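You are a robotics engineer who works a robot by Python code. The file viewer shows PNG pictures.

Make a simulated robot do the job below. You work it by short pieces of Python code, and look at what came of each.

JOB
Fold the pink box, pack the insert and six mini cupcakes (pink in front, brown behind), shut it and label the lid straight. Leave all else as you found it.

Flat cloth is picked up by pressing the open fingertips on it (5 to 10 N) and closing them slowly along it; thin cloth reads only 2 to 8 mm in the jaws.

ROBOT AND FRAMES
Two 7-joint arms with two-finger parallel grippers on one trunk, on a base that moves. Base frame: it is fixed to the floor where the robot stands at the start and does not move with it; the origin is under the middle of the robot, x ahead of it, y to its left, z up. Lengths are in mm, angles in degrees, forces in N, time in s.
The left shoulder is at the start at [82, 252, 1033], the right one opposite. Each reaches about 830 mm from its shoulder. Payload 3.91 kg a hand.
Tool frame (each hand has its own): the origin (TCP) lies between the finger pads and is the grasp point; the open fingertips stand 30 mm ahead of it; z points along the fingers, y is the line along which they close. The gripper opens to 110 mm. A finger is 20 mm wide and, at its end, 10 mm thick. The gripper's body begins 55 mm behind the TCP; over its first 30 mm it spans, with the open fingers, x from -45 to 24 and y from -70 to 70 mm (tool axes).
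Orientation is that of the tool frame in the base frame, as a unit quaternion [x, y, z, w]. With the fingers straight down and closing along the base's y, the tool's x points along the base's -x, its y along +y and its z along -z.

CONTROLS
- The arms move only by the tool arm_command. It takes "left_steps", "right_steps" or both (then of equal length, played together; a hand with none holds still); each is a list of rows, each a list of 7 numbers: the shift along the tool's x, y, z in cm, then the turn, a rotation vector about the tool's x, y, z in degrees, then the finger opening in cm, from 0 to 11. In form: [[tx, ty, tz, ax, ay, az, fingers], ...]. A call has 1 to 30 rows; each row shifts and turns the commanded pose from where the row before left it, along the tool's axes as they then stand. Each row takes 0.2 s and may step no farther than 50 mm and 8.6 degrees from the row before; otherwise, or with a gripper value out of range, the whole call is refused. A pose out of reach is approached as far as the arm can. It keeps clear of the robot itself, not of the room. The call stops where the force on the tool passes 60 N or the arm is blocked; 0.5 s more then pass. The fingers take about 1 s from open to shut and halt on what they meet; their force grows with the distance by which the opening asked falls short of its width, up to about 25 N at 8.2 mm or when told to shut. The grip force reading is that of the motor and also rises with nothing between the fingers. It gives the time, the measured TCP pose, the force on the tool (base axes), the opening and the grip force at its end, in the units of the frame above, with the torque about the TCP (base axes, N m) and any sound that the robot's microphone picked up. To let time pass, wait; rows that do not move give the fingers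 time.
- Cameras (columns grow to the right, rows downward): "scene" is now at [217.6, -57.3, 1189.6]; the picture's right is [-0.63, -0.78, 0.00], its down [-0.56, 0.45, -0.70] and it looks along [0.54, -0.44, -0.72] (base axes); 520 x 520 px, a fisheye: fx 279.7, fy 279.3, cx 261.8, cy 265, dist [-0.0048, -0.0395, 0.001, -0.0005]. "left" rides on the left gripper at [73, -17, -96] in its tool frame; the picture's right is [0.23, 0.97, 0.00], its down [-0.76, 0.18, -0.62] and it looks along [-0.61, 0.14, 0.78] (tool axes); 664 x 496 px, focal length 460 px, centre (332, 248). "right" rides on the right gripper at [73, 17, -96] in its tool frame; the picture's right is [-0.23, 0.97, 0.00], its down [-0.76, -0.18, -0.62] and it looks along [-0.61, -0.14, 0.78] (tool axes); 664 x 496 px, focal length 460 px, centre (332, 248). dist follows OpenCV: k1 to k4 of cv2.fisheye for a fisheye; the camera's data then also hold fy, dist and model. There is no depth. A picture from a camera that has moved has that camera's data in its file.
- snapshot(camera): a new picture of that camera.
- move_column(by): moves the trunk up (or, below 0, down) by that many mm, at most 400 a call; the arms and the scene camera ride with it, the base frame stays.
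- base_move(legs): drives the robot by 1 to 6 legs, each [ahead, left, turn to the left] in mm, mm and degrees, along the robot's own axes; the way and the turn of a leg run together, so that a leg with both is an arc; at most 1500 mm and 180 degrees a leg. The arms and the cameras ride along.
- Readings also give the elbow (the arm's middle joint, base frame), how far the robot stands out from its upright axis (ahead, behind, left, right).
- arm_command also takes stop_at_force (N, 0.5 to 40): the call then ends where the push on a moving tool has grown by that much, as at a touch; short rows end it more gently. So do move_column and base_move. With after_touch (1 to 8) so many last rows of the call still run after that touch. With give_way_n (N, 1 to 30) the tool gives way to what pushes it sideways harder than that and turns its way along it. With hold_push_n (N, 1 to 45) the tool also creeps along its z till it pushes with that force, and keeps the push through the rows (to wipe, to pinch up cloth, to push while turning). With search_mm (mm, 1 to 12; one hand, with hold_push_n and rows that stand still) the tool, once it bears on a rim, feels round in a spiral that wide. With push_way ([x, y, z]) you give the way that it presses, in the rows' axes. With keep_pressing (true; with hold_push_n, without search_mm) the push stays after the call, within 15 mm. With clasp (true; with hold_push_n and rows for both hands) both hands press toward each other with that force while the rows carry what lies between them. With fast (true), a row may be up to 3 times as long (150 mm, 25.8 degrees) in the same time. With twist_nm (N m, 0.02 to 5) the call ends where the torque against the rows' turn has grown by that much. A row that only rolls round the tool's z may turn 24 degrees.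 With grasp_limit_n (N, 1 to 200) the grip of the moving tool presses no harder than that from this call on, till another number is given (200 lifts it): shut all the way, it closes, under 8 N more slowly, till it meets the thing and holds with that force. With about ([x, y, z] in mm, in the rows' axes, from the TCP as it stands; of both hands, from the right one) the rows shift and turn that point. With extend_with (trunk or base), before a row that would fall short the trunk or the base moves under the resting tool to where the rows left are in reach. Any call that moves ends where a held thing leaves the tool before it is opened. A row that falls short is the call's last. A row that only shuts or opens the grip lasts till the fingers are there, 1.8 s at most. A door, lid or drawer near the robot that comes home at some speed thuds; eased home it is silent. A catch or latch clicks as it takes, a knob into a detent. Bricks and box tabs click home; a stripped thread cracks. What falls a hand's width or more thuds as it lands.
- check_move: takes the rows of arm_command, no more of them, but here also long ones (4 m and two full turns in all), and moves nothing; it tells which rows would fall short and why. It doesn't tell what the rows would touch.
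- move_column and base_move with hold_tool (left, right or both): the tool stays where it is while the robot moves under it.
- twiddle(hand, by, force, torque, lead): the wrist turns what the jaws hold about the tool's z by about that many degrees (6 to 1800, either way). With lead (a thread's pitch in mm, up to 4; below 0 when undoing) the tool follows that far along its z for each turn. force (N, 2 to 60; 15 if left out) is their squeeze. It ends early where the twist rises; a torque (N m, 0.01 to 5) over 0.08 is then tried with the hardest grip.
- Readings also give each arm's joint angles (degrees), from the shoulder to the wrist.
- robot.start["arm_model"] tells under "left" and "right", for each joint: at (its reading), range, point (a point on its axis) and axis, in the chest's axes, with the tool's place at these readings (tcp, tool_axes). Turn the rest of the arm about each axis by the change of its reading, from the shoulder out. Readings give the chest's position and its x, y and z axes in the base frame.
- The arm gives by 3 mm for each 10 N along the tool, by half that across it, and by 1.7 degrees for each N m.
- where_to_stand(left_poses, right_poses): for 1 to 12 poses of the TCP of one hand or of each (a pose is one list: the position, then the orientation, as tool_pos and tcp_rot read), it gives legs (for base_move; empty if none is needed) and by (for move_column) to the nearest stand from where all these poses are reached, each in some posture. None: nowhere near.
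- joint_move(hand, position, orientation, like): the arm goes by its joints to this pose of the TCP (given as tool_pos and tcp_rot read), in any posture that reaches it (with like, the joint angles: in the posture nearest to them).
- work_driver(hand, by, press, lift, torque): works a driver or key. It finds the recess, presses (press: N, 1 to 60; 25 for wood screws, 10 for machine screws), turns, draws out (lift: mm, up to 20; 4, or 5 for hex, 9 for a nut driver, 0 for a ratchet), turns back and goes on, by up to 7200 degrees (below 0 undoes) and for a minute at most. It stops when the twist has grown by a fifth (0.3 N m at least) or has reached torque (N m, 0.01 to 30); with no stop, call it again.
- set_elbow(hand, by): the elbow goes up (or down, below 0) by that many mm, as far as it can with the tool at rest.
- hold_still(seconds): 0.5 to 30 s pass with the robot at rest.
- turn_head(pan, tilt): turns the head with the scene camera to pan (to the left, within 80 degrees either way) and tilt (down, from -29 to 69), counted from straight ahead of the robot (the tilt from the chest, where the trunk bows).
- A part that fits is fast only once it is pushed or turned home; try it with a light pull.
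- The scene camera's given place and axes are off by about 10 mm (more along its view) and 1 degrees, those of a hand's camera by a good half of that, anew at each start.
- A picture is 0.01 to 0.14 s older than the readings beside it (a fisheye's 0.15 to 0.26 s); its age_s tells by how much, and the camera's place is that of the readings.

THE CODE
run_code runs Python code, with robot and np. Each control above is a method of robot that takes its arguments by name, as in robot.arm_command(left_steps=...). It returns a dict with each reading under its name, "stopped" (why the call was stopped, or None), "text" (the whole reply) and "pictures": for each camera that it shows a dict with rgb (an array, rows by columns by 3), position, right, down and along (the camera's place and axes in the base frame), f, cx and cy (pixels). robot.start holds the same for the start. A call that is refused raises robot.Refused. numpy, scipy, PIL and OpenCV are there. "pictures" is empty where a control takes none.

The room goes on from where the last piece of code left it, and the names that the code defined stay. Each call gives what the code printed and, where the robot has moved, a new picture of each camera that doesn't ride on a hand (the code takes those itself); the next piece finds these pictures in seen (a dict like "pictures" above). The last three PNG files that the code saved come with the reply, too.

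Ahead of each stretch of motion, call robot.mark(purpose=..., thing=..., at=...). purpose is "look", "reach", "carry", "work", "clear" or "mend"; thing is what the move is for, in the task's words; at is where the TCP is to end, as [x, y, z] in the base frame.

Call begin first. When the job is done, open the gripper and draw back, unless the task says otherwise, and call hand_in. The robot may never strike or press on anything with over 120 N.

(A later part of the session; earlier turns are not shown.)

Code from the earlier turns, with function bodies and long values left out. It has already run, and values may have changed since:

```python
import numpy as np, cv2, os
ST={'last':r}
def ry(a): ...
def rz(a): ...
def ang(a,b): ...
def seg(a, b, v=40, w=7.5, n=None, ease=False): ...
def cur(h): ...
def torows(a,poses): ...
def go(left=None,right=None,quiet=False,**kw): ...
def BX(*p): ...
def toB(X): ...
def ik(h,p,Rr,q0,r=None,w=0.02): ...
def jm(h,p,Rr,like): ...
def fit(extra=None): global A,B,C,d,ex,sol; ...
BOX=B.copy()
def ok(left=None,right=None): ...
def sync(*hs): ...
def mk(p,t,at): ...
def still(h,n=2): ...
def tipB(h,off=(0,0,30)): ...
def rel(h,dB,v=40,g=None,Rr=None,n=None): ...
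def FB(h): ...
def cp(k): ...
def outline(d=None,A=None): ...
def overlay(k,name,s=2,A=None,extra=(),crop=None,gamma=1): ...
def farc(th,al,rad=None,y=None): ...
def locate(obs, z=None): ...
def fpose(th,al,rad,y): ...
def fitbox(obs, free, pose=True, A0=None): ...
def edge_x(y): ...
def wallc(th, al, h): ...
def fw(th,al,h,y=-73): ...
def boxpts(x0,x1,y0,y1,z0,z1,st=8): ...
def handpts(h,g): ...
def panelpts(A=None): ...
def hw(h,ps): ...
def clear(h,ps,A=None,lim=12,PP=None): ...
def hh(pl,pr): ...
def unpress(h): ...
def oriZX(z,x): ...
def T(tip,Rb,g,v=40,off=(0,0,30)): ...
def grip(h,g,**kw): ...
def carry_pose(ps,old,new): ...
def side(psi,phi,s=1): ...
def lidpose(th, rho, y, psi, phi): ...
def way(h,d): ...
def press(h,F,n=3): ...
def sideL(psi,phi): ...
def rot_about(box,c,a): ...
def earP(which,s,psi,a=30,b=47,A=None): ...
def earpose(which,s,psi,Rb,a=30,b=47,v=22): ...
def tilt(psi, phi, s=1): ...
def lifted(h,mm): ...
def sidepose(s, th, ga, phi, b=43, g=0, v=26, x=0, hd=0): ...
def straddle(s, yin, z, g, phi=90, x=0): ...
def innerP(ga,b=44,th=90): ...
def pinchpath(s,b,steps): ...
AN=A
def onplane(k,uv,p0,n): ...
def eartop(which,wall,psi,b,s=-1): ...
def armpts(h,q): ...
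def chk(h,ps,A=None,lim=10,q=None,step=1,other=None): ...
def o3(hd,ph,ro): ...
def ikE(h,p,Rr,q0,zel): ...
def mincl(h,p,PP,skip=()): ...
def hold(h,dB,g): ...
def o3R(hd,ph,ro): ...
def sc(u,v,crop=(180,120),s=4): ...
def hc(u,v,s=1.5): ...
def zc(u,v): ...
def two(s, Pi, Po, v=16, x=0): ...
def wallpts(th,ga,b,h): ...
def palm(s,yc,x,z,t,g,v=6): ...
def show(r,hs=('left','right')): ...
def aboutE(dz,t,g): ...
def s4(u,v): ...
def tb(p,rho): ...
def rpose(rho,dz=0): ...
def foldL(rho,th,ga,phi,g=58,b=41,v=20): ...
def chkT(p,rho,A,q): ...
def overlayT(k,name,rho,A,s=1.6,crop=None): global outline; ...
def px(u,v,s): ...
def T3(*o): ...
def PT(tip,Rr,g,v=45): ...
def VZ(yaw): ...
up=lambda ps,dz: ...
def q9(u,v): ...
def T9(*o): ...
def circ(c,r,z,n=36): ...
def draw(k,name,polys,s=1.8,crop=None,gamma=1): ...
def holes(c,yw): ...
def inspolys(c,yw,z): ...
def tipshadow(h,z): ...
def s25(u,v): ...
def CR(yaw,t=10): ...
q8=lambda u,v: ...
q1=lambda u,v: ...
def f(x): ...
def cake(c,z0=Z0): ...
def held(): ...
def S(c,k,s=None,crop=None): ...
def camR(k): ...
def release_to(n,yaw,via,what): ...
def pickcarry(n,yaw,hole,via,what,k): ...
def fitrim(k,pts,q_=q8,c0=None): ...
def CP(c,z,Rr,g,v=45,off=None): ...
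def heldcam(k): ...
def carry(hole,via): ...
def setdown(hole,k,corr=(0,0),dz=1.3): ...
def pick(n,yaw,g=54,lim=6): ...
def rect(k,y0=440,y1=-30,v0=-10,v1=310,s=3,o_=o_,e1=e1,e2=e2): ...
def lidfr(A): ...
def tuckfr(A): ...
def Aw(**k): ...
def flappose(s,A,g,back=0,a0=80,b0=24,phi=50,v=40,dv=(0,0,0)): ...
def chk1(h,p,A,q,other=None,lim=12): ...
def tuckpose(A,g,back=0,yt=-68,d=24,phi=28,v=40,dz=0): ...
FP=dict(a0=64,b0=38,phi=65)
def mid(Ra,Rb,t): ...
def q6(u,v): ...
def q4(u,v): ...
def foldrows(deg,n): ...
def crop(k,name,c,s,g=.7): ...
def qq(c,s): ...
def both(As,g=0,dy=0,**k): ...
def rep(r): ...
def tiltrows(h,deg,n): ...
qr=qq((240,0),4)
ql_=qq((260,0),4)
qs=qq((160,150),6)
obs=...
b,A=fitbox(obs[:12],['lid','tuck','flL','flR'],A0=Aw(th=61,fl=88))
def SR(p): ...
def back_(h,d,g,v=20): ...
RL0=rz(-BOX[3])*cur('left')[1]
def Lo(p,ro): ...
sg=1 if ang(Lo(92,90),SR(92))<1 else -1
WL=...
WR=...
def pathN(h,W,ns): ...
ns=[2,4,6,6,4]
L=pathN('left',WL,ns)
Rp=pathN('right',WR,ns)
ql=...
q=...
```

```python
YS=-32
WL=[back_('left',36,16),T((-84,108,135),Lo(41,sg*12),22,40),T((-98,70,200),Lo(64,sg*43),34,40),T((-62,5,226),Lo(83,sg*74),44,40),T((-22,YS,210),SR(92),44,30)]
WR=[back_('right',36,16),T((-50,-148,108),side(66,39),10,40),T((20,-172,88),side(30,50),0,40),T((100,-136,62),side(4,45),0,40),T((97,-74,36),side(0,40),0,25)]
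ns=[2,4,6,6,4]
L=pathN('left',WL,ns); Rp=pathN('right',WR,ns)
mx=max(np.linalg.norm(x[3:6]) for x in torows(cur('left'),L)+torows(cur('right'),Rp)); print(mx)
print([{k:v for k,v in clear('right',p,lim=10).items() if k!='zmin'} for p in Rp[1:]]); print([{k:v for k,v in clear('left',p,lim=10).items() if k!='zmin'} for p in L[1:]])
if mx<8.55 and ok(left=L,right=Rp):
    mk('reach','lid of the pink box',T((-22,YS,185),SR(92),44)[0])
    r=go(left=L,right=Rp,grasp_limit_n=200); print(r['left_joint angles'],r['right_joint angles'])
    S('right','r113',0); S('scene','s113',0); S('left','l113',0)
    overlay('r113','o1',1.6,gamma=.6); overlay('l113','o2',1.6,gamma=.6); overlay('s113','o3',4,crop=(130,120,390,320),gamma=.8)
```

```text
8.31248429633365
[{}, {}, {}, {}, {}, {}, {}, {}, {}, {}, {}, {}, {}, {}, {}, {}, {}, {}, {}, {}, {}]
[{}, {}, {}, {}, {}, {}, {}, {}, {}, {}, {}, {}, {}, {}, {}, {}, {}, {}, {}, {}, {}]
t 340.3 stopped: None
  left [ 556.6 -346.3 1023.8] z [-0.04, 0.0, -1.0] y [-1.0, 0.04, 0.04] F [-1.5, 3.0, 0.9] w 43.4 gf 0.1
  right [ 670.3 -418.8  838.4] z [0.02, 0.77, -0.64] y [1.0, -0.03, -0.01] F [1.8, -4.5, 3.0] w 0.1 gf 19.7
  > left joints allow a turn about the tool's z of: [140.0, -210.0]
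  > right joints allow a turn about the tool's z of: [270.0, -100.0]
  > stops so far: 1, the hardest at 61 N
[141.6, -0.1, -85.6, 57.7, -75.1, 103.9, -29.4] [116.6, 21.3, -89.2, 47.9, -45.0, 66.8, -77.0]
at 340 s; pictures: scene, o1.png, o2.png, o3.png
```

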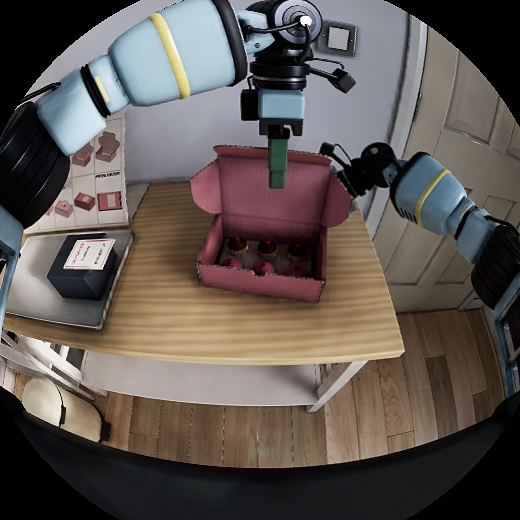

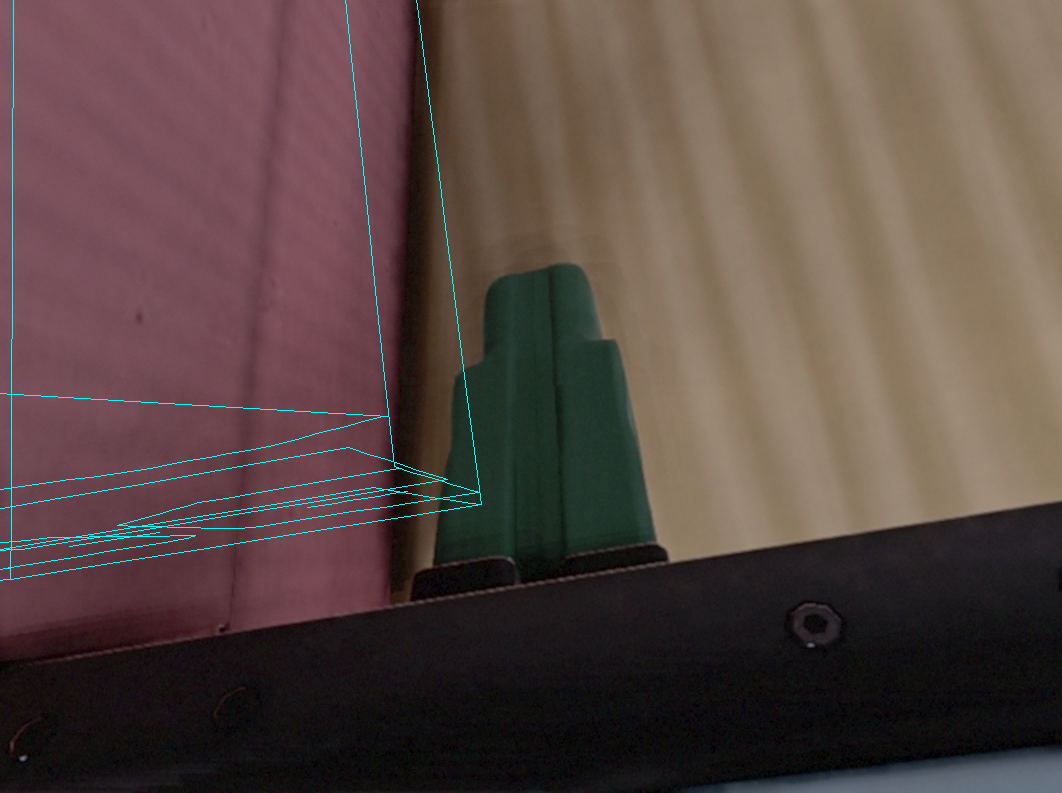

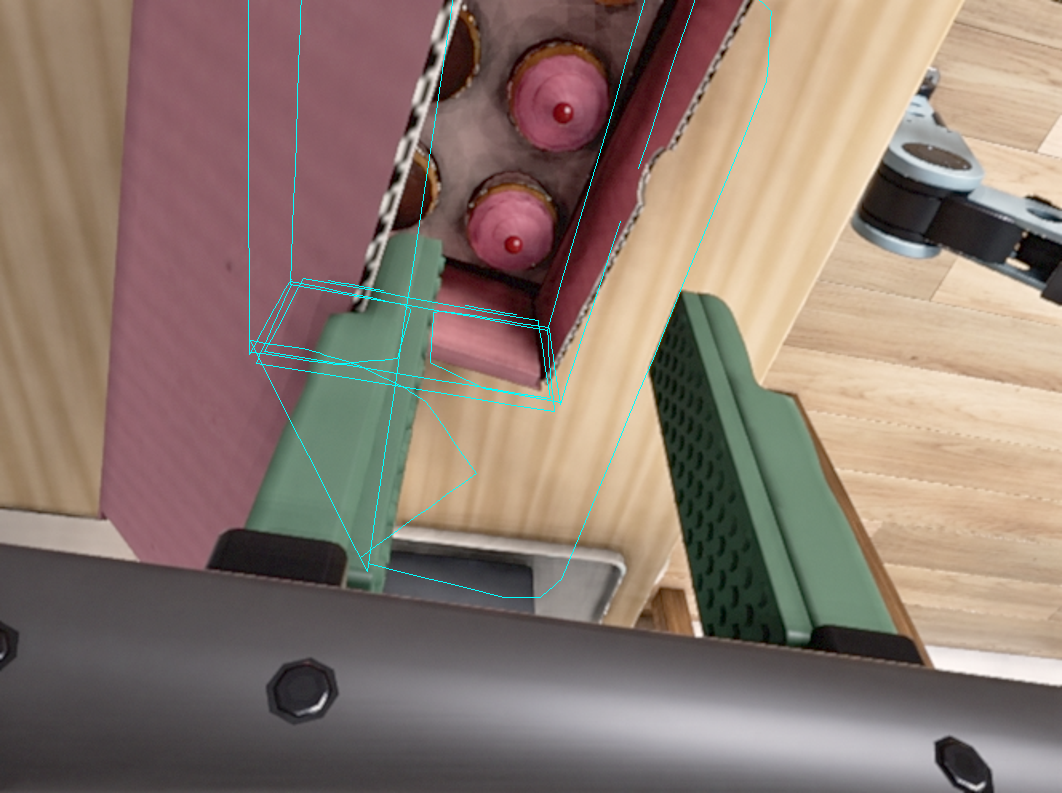

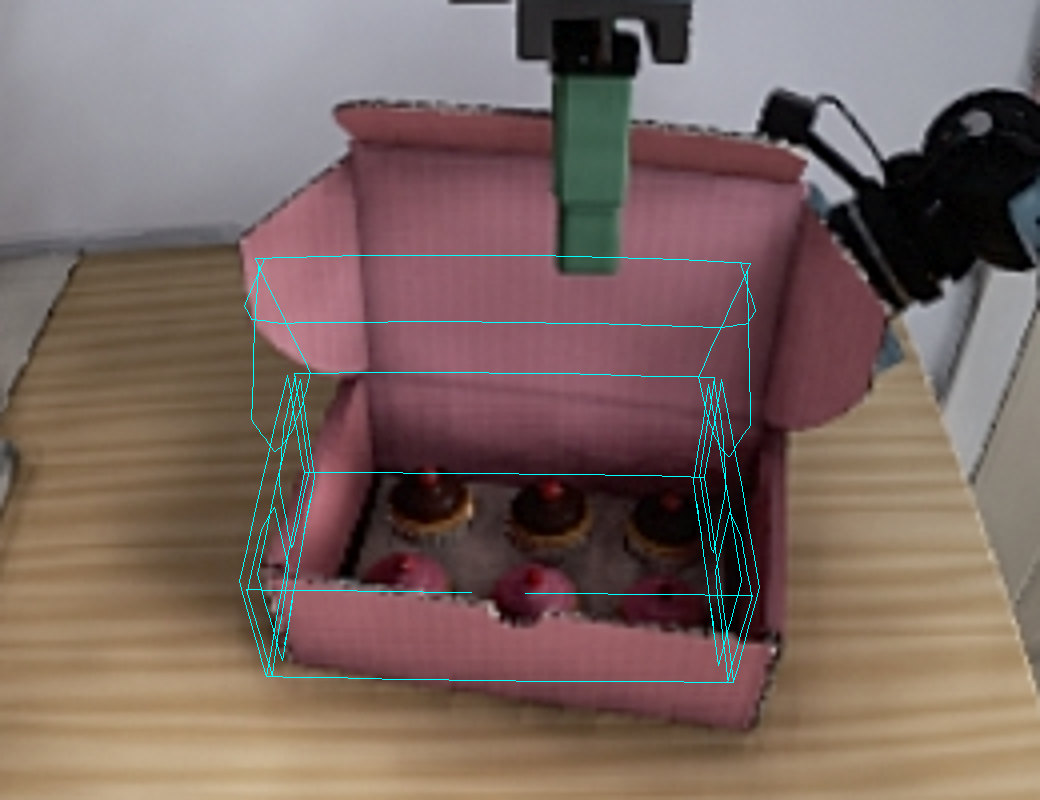

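```python
S('scene','s113b',0)
crop('s113b','o1',(170,120,400,320),5.5,.7); crop('l113','o2',(0,0,664,400),2,.6); crop('r113','o3',(0,0,664,496),1.6,.5)
print(tipB('left'),tipB('right'),FB('left'),FB('right'),ST['last']['left_ft_torque'],ST['last']['right_ft_torque'])
print([l for l in r['text'].split('\n') if any(w in l.lower() for w in ('click','sound','hear','thud','touch'))])
```

```text
[-22.8 -30.6 210.8] [ 94.6 -75.2  36.1] [-1.6  2.9  0.9] [ 2.  -4.4  3. ] [0.05, -0.05, 0.11] [0.2, 0.26, 0.29]
[]
at 340 s; pictures: o1.png, o2.png, o3.png
```

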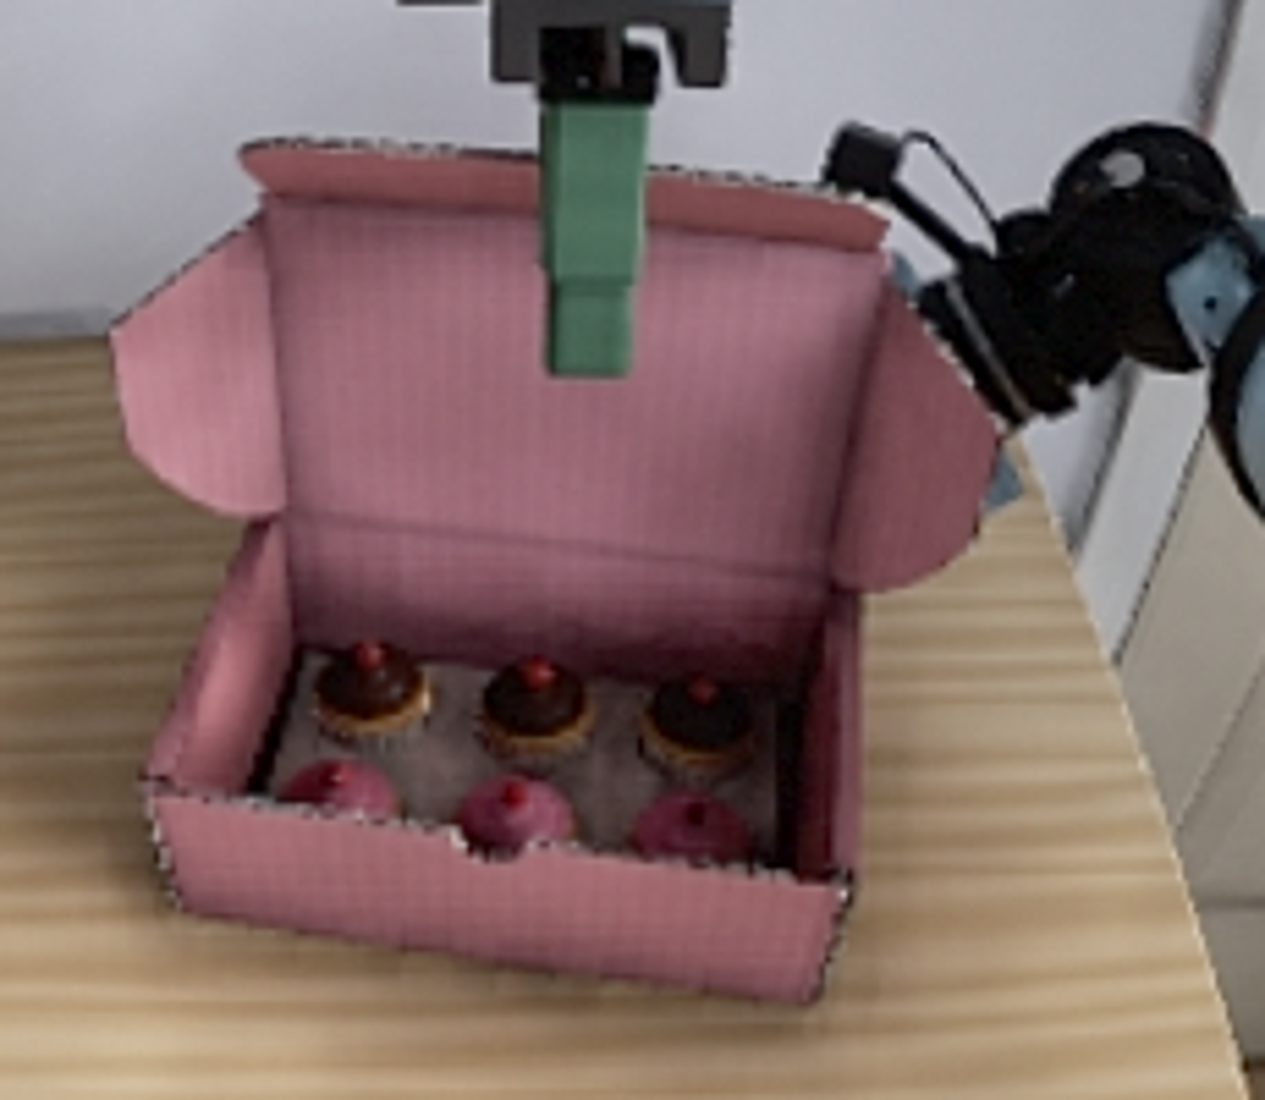

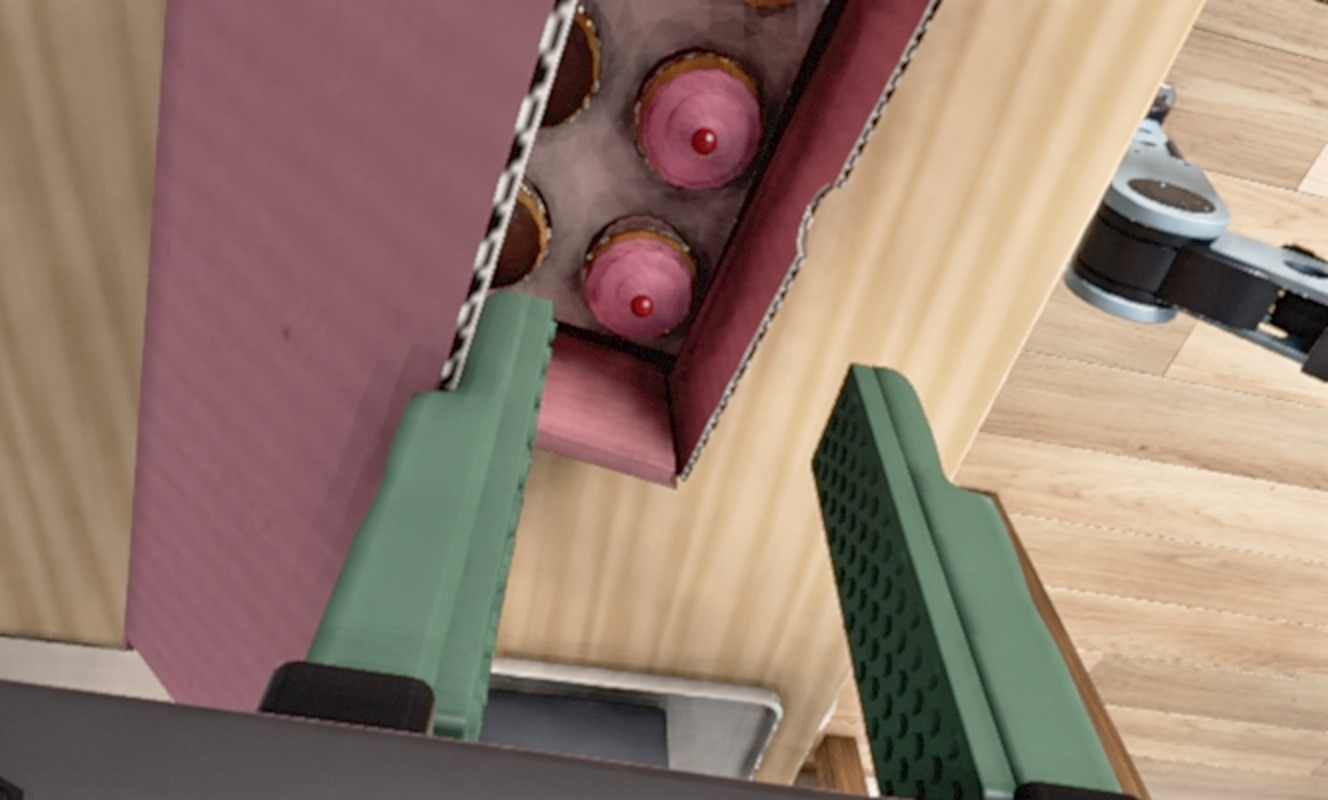

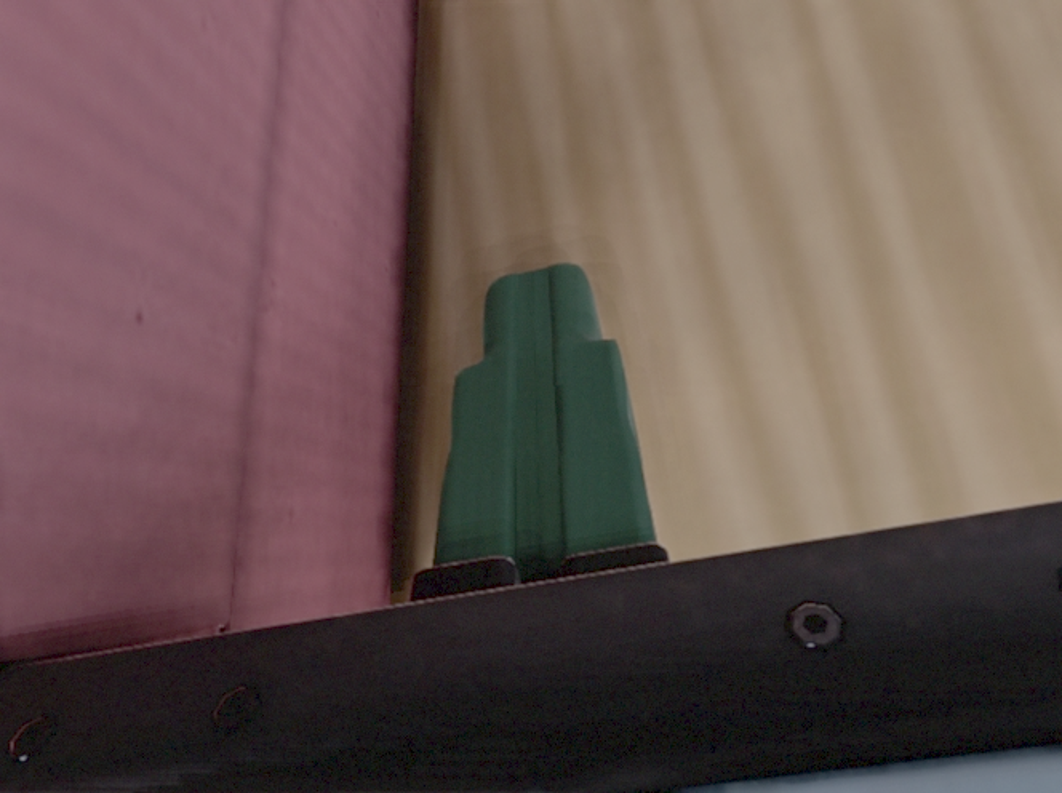

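```python
qs=qq((170,120),5.5); h2=lambda u,v:px(u,v,2)
obs=[('s113b',qs(143,778),'out','-Do','Ho',1),('s113b',qs(852,876),'out','-Do','Ho',-1),('s113b',qs(172,902),'out','-Do',0,1),('s113b',qs(818,995),'out','-Do',0,-1),
     ('s113b',qs(110,330),'fl','Fa','Fl',1),('s113b',qs(1000,440),'fl','Fa','Fl',-1),('s113b',qs(262,198),'lid','Ld','Lw',1),('s113b',qs(888,255),'lid','Ld','Lw',-1),
     ('s113b',qs(286,510),'lid',0,'Lw',1),('s113b',qs(832,580),'lid',0,'Lw',-1),('s113b',qs(570,160),'tuck',60,0,1),
     ('l113',h2(677,488),'out','-Do','Ho',1),('l113',h2(128,640),'lid','Ld','Lw',1),('l113',h2(822,222),'front','Hf',0,1),('r113',px(226,628,1.6),'lid',0,'Lw',-1)]
OB=BOX.copy()
b,A=fitbox(obs,['lid','tuck','flL','flR'],A0=Aw(th=90,fl=46,tuck=50))
print(180-A['back']-A['lid']); BOX[[0,1,3]]=b; ACUR=A
overlay('l113','o2',1.4,A=A,gamma=.55); overlay('s113b','o3',4,A=A,crop=(150,120,410,320),gamma=.8)
print(tipB('left'),tipB('right'),clear('left',cur('left'),A=A,lim=20),clear('right',cur('right'),A=A,lim=20))
```

```text
pose [ 566.7 -335.2  -12.6] {'lid': 3.0, 'tuck': 48.5, 'flL': 46.2, 'flR': 53.4} res [-0.4  0.2  0.5  2.   0.4  1.5 -0.7  3.2  0.8 -0.8 -0.  -0.1  1.3 -2.
  1.8  0.   2.1 -0.9  0.1 -0.7 -1.9 -0.2 -0.2  2.2 -0.   2.8  2.7  4.6
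  1.9  1.2]
89.70857141246384
[ -8.5 -13.3 210.8] [114.9 -36.4  36.1] {'fing-tuckL': 2, 'fing-tuckR': 2, 'zmin': {'fing': 209, 'body': 281, 'cam': 319}} {'body-backR': 19, 'body-lidR': 3, 'body-flR': 1, 'body-outR': 16, 'zmin': {'fing': 28, 'body': 56, 'cam': 163}}
at 340 s; pictures: o2.png, o3.png
```

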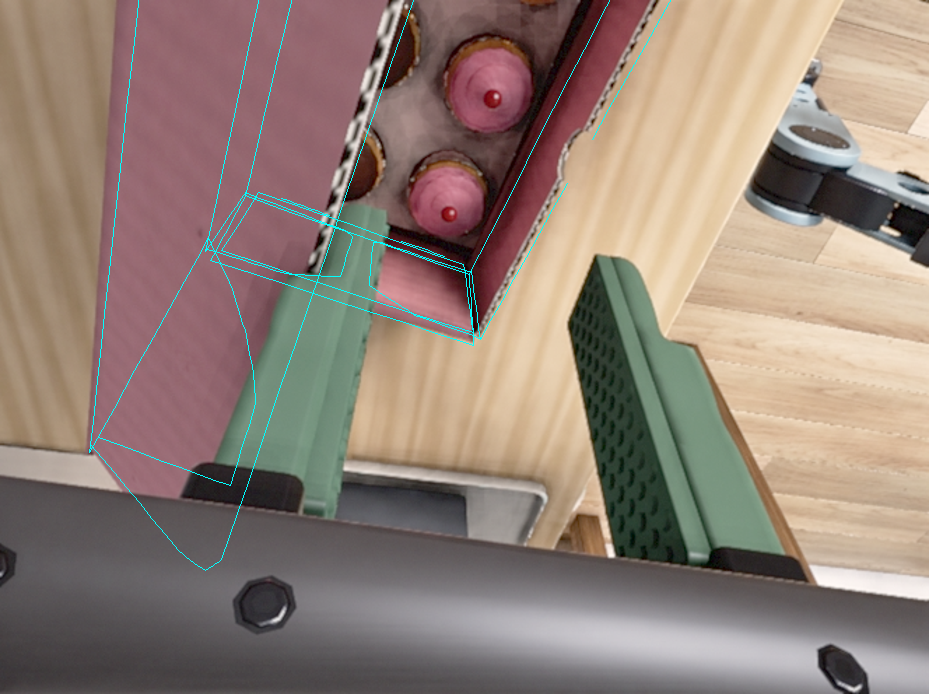

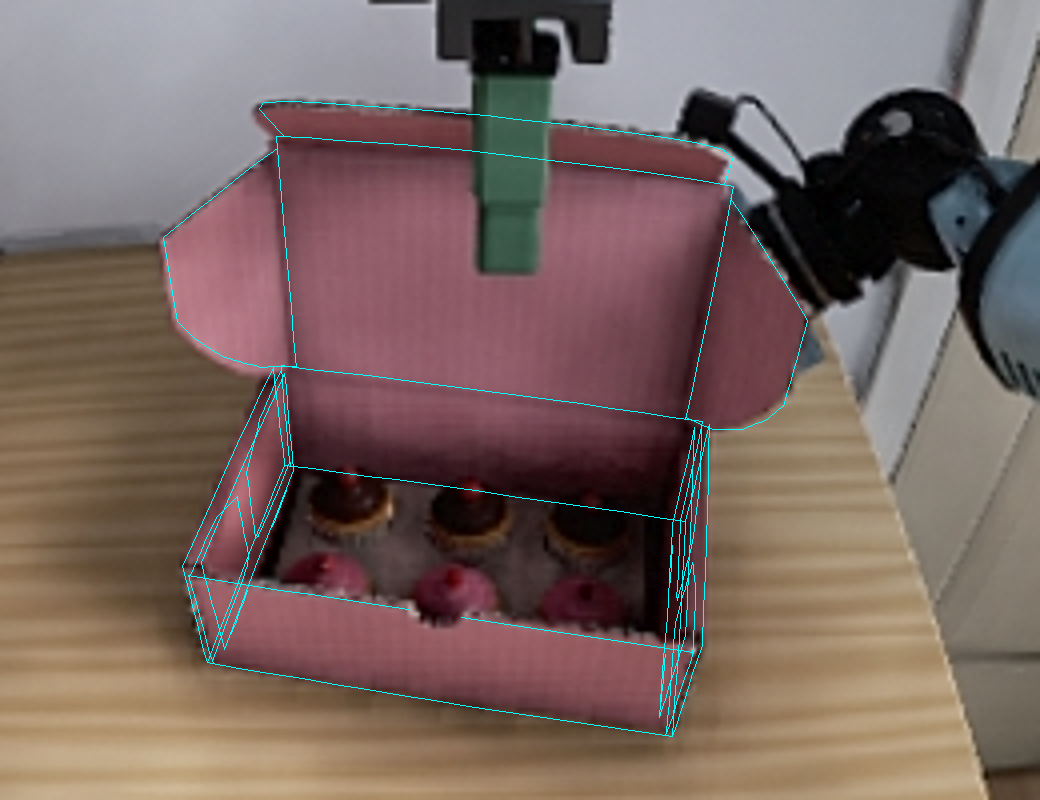

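```python
AN.update(Aw(th=78,fl=47,tuck=49)); sync()
preL=flappose(1,AN,36,back=84,**FP); preR=flappose(-1,AN,36,back=84,**FP)
RL,RR_=cur('left')[1],cur('right')[1]
WL=[PT(BX(-56,-4,240),RL,44),PT(BX(-52,80,238),mid(RL,preL[1],.5),40),preL]
WR=[PT(BX(132,-90,72),RR_,0),PT(BX(108,-175,135),mid(RR_,preR[1],.25),14),PT(BX(50,-192,192),mid(RR_,preR[1],.65),30),preR]
L=pathN('left',WL,[4,6,6]); Rp=pathN('right',WR,[4,4,4,4])
print(max(np.linalg.norm(x[3:6]) for x in torows(cur('left'),L)+torows(cur('right'),Rp)),max(np.linalg.norm(x[:3]) for x in torows(cur('left'),L)+torows(cur('right'),Rp)))
for A in (ACUR,Aw(th=86),Aw(th=78),Aw(th=70)):
    PP=panelpts(A)
    print([{k:v for k,v in clear('left',p,PP=PP,lim=14).items() if k!='zmin'} for p in L]); print([{k:v for k,v in clear('right',p,PP=PP,lim=14).items() if k!='zmin'} for p in Rp])
ql=np.array(ST['last']['left_joint angles']); q=np.array(ST['last']['right_joint angles'])
for i in range(3,len(L),4): ql=chk1('left',L[i],AN,ql,Rp[i],lim=15)
for i in range(3,len(L),4): q=chk1('right',Rp[i],AN,q,lim=15)
print(ok(left=L,right=Rp))
```

```text
6.20285161854629 2.75103815360419
[{'fing-tuckL': 9, 'fing-tuckR': 7}, {}, {}, {}, {}, {}, {}, {}, {}, {}, {}, {}, {}, {}, {}, {}]
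[{'body-lidR': 13, 'body-flR': 6}, {}, {}, {}, {}, {}, {}, {}, {}, {}, {}, {}, {}, {}, {}, {}]
[{'fing-tuckL': 3, 'fing-tuckR': 2}, {'fing-tuckR': 12}, {}, {}, {}, {}, {}, {}, {}, {}, {}, {}, {}, {}, {}, {}]
[{'body-lidR': 13, 'body-flR': 6}, {}, {}, {}, {}, {}, {}, {}, {}, {}, {}, {}, {}, {}, {}, {}]
[{'fing-tuckL': 2, 'fing-tuckR': 2}, {'fing-tuckL': 1, 'fing-tuckR': 1}, {'fing-tuckL': 9, 'fing-tuckR': 8}, {}, {}, {}, {}, {}, {}, {}, {}, {}, {}, {}, {}, {}]
[{'body-flR': 12}, {}, {}, {}, {}, {}, {}, {}, {}, {}, {}, {}, {}, {}, {}, {}]
[{'fing-tuckR': 13}, {}, {}, {}, {}, {}, {}, {}, {}, {}, {}, {}, {'fing-tuckL': 13}, {'fing-tuckL': 12}, {}, {}]
[{}, {}, {}, {}, {}, {}, {}, {}, {}, {}, {}, {}, {}, {}, {}, {}]
[-56.  -4. 240.] {} zmin 239 q [144, 7, -83, 72, -71, 106, -21] 0.0 elb [397, -57, 1156] wr [519, -327, 1243] 179
[-53.  52. 238.] {} zmin 235 q [142, 22, -81, 88, -75, 96, -9] 0.0 elb [390, 34, 1141] wr [505, -236, 1237] 227
[-38. 102. 223.] {} zmin 215 q [139, 35, -79, 100, -82, 85, 0] 0.0 elb [370, 104, 1113] wr [497, -161, 1208] 244
[-11. 147. 193.] {} zmin 183 q [132, 46, -80, 106, -93, 72, 8] 0.0 elb [345, 153, 1077] wr [496, -104, 1157] 211
[132. -90.  72.] {} zmin 64 q [120, 26, -88, 46, -44, 73, -79] 0.0 elb [371, -687, 1012] wr [672, -620, 996] 
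[ 108. -175.  135.] {} zmin 128 q [129, 47, -92, 76, -52, 63, -55] 0.0 elb [302, -790, 1056] wr [589, -679, 1073] 
[  50. -192.  192.] {} zmin 184 q [143, 58, -95, 105, -77, 59, -5] 0.0 elb [246, -829, 1098] wr [478, -632, 1147] 
[ -11. -147.  193.] {} zmin 183 q [150, 48, -97, 122, -98, 71, 43] 0.0 elb [275, -794, 1137] wr [405, -514, 1157] 
True
at 340 s; pictures: scene
```

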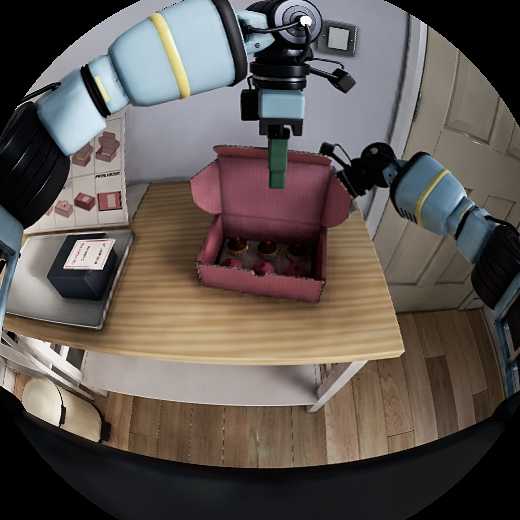

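```python
mk('mend','side flaps of the lid',flappose(-1,AN,30,**FP)[0])
r=go(left=L,right=Rp); print(r['left_joint angles'],r['right_joint angles'])
S('right','r114',0); S('scene','s114',0); S('left','l114',0)
overlay('r114','o1',1.6,gamma=.6); overlay('l114','o2',1.6,gamma=.6); overlay('s114','o3',4,crop=(150,120,410,320),gamma=.8)
```

```text
t 344.0 stopped: None
  left [ 574.7 -181.6  999.9] z [0.41, -0.39, -0.82] y [-0.81, -0.57, -0.14] F [-0.2, -1.1, 0.7] w 35.6 gf 0.0
  right [ 506.6 -479.8 1000.4] z [0.55, 0.17, -0.82] y [0.48, -0.86, 0.15] F [0.2, -0.9, 0.3] w 36.2 gf 0.0
  > left joints allow a turn about the tool's z of: [180.0, -160.0]
  > right joints allow a turn about the tool's z of: [130.0, -210.0]
  > stops so far: 1, the hardest at 61 N
[133.9, 45.4, -81.8, 106.6, -92.0, 70.4, 9.0] [151.8, 47.8, -99.6, 122.4, -97.9, 69.7, 43.8]
at 344 s; pictures: scene, o1.png, o2.png, o3.png
```

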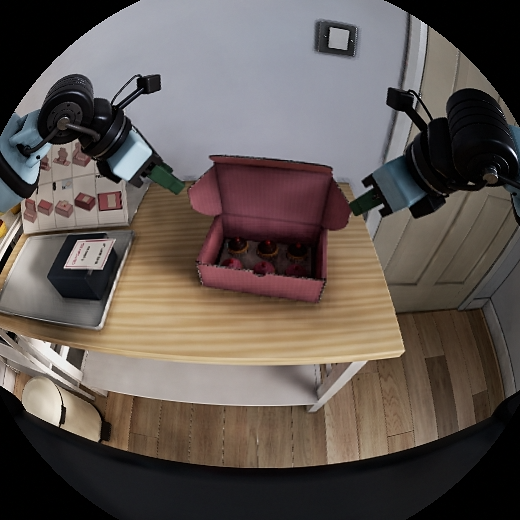

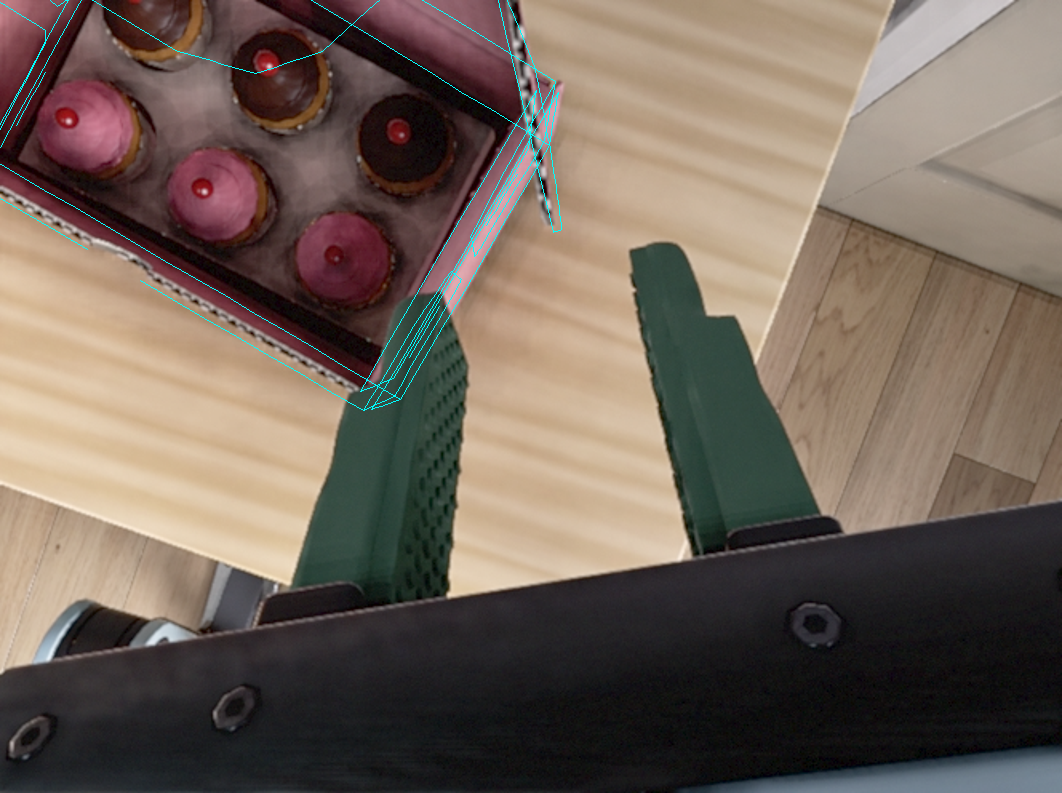

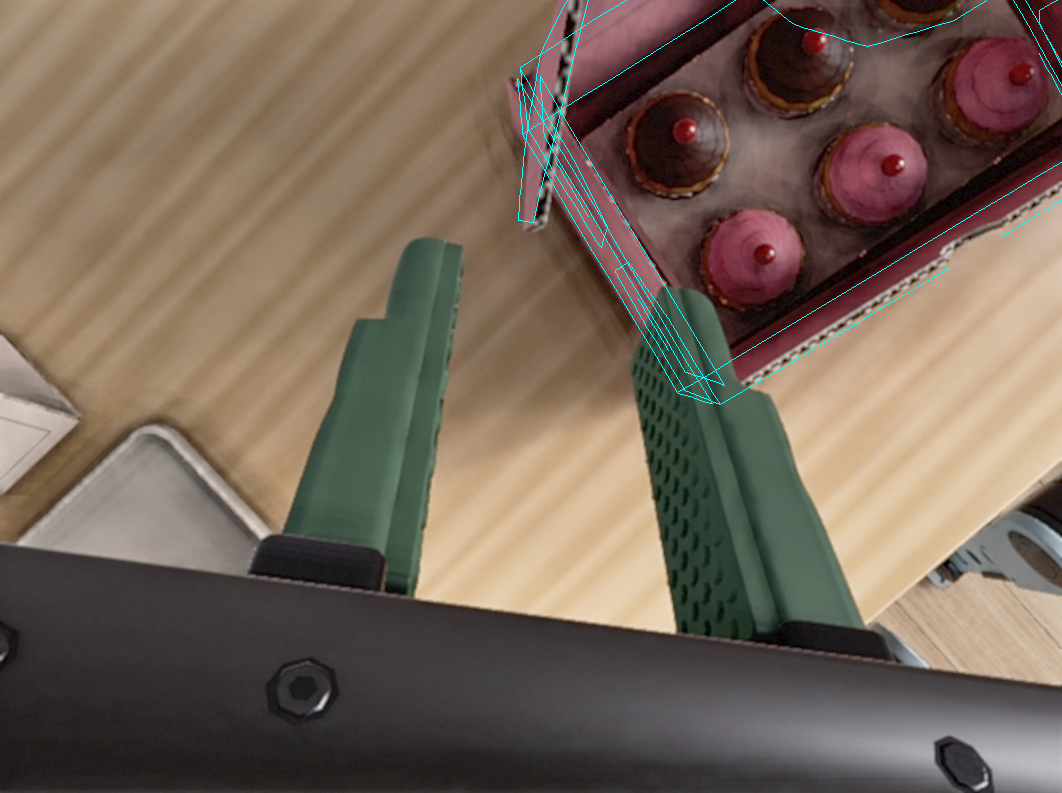

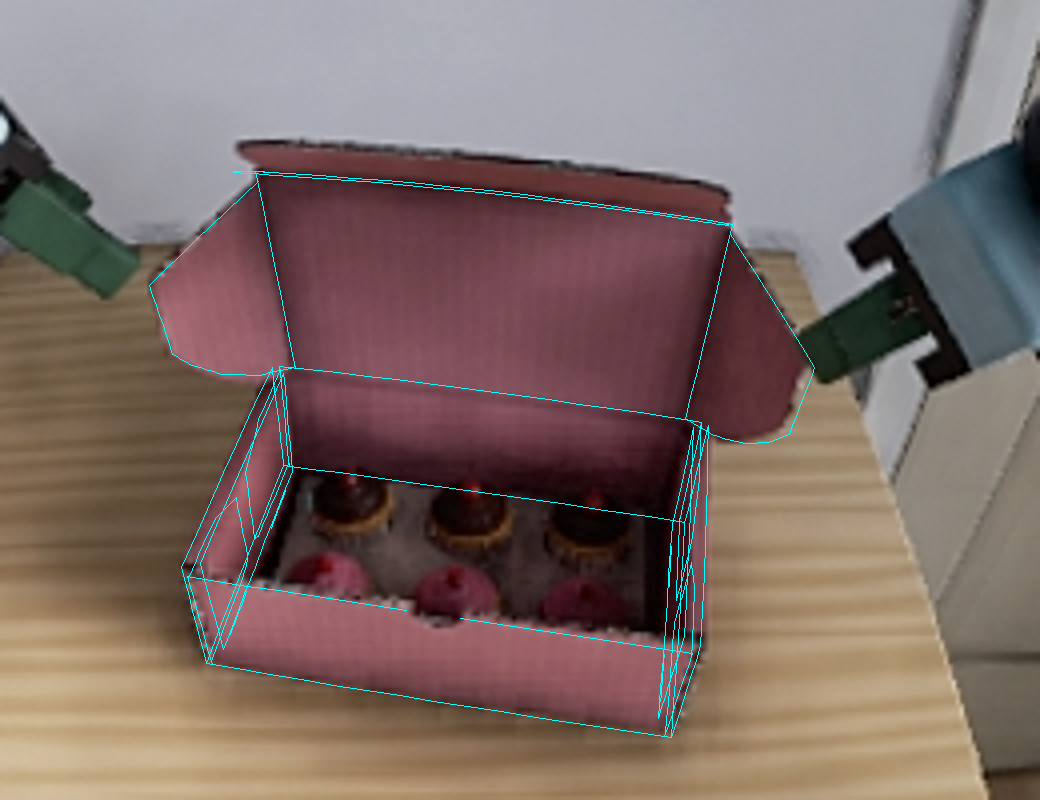

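```python
crop('r114','o1',(0,0,400,280),3.4,.6); crop('l114','o2',(264,0,664,280),3.4,.6); crop('s114','o3',(175,135,375,315),6,.7)
```

```text
at 344 s; pictures: o1.png, o2.png, o3.png
```

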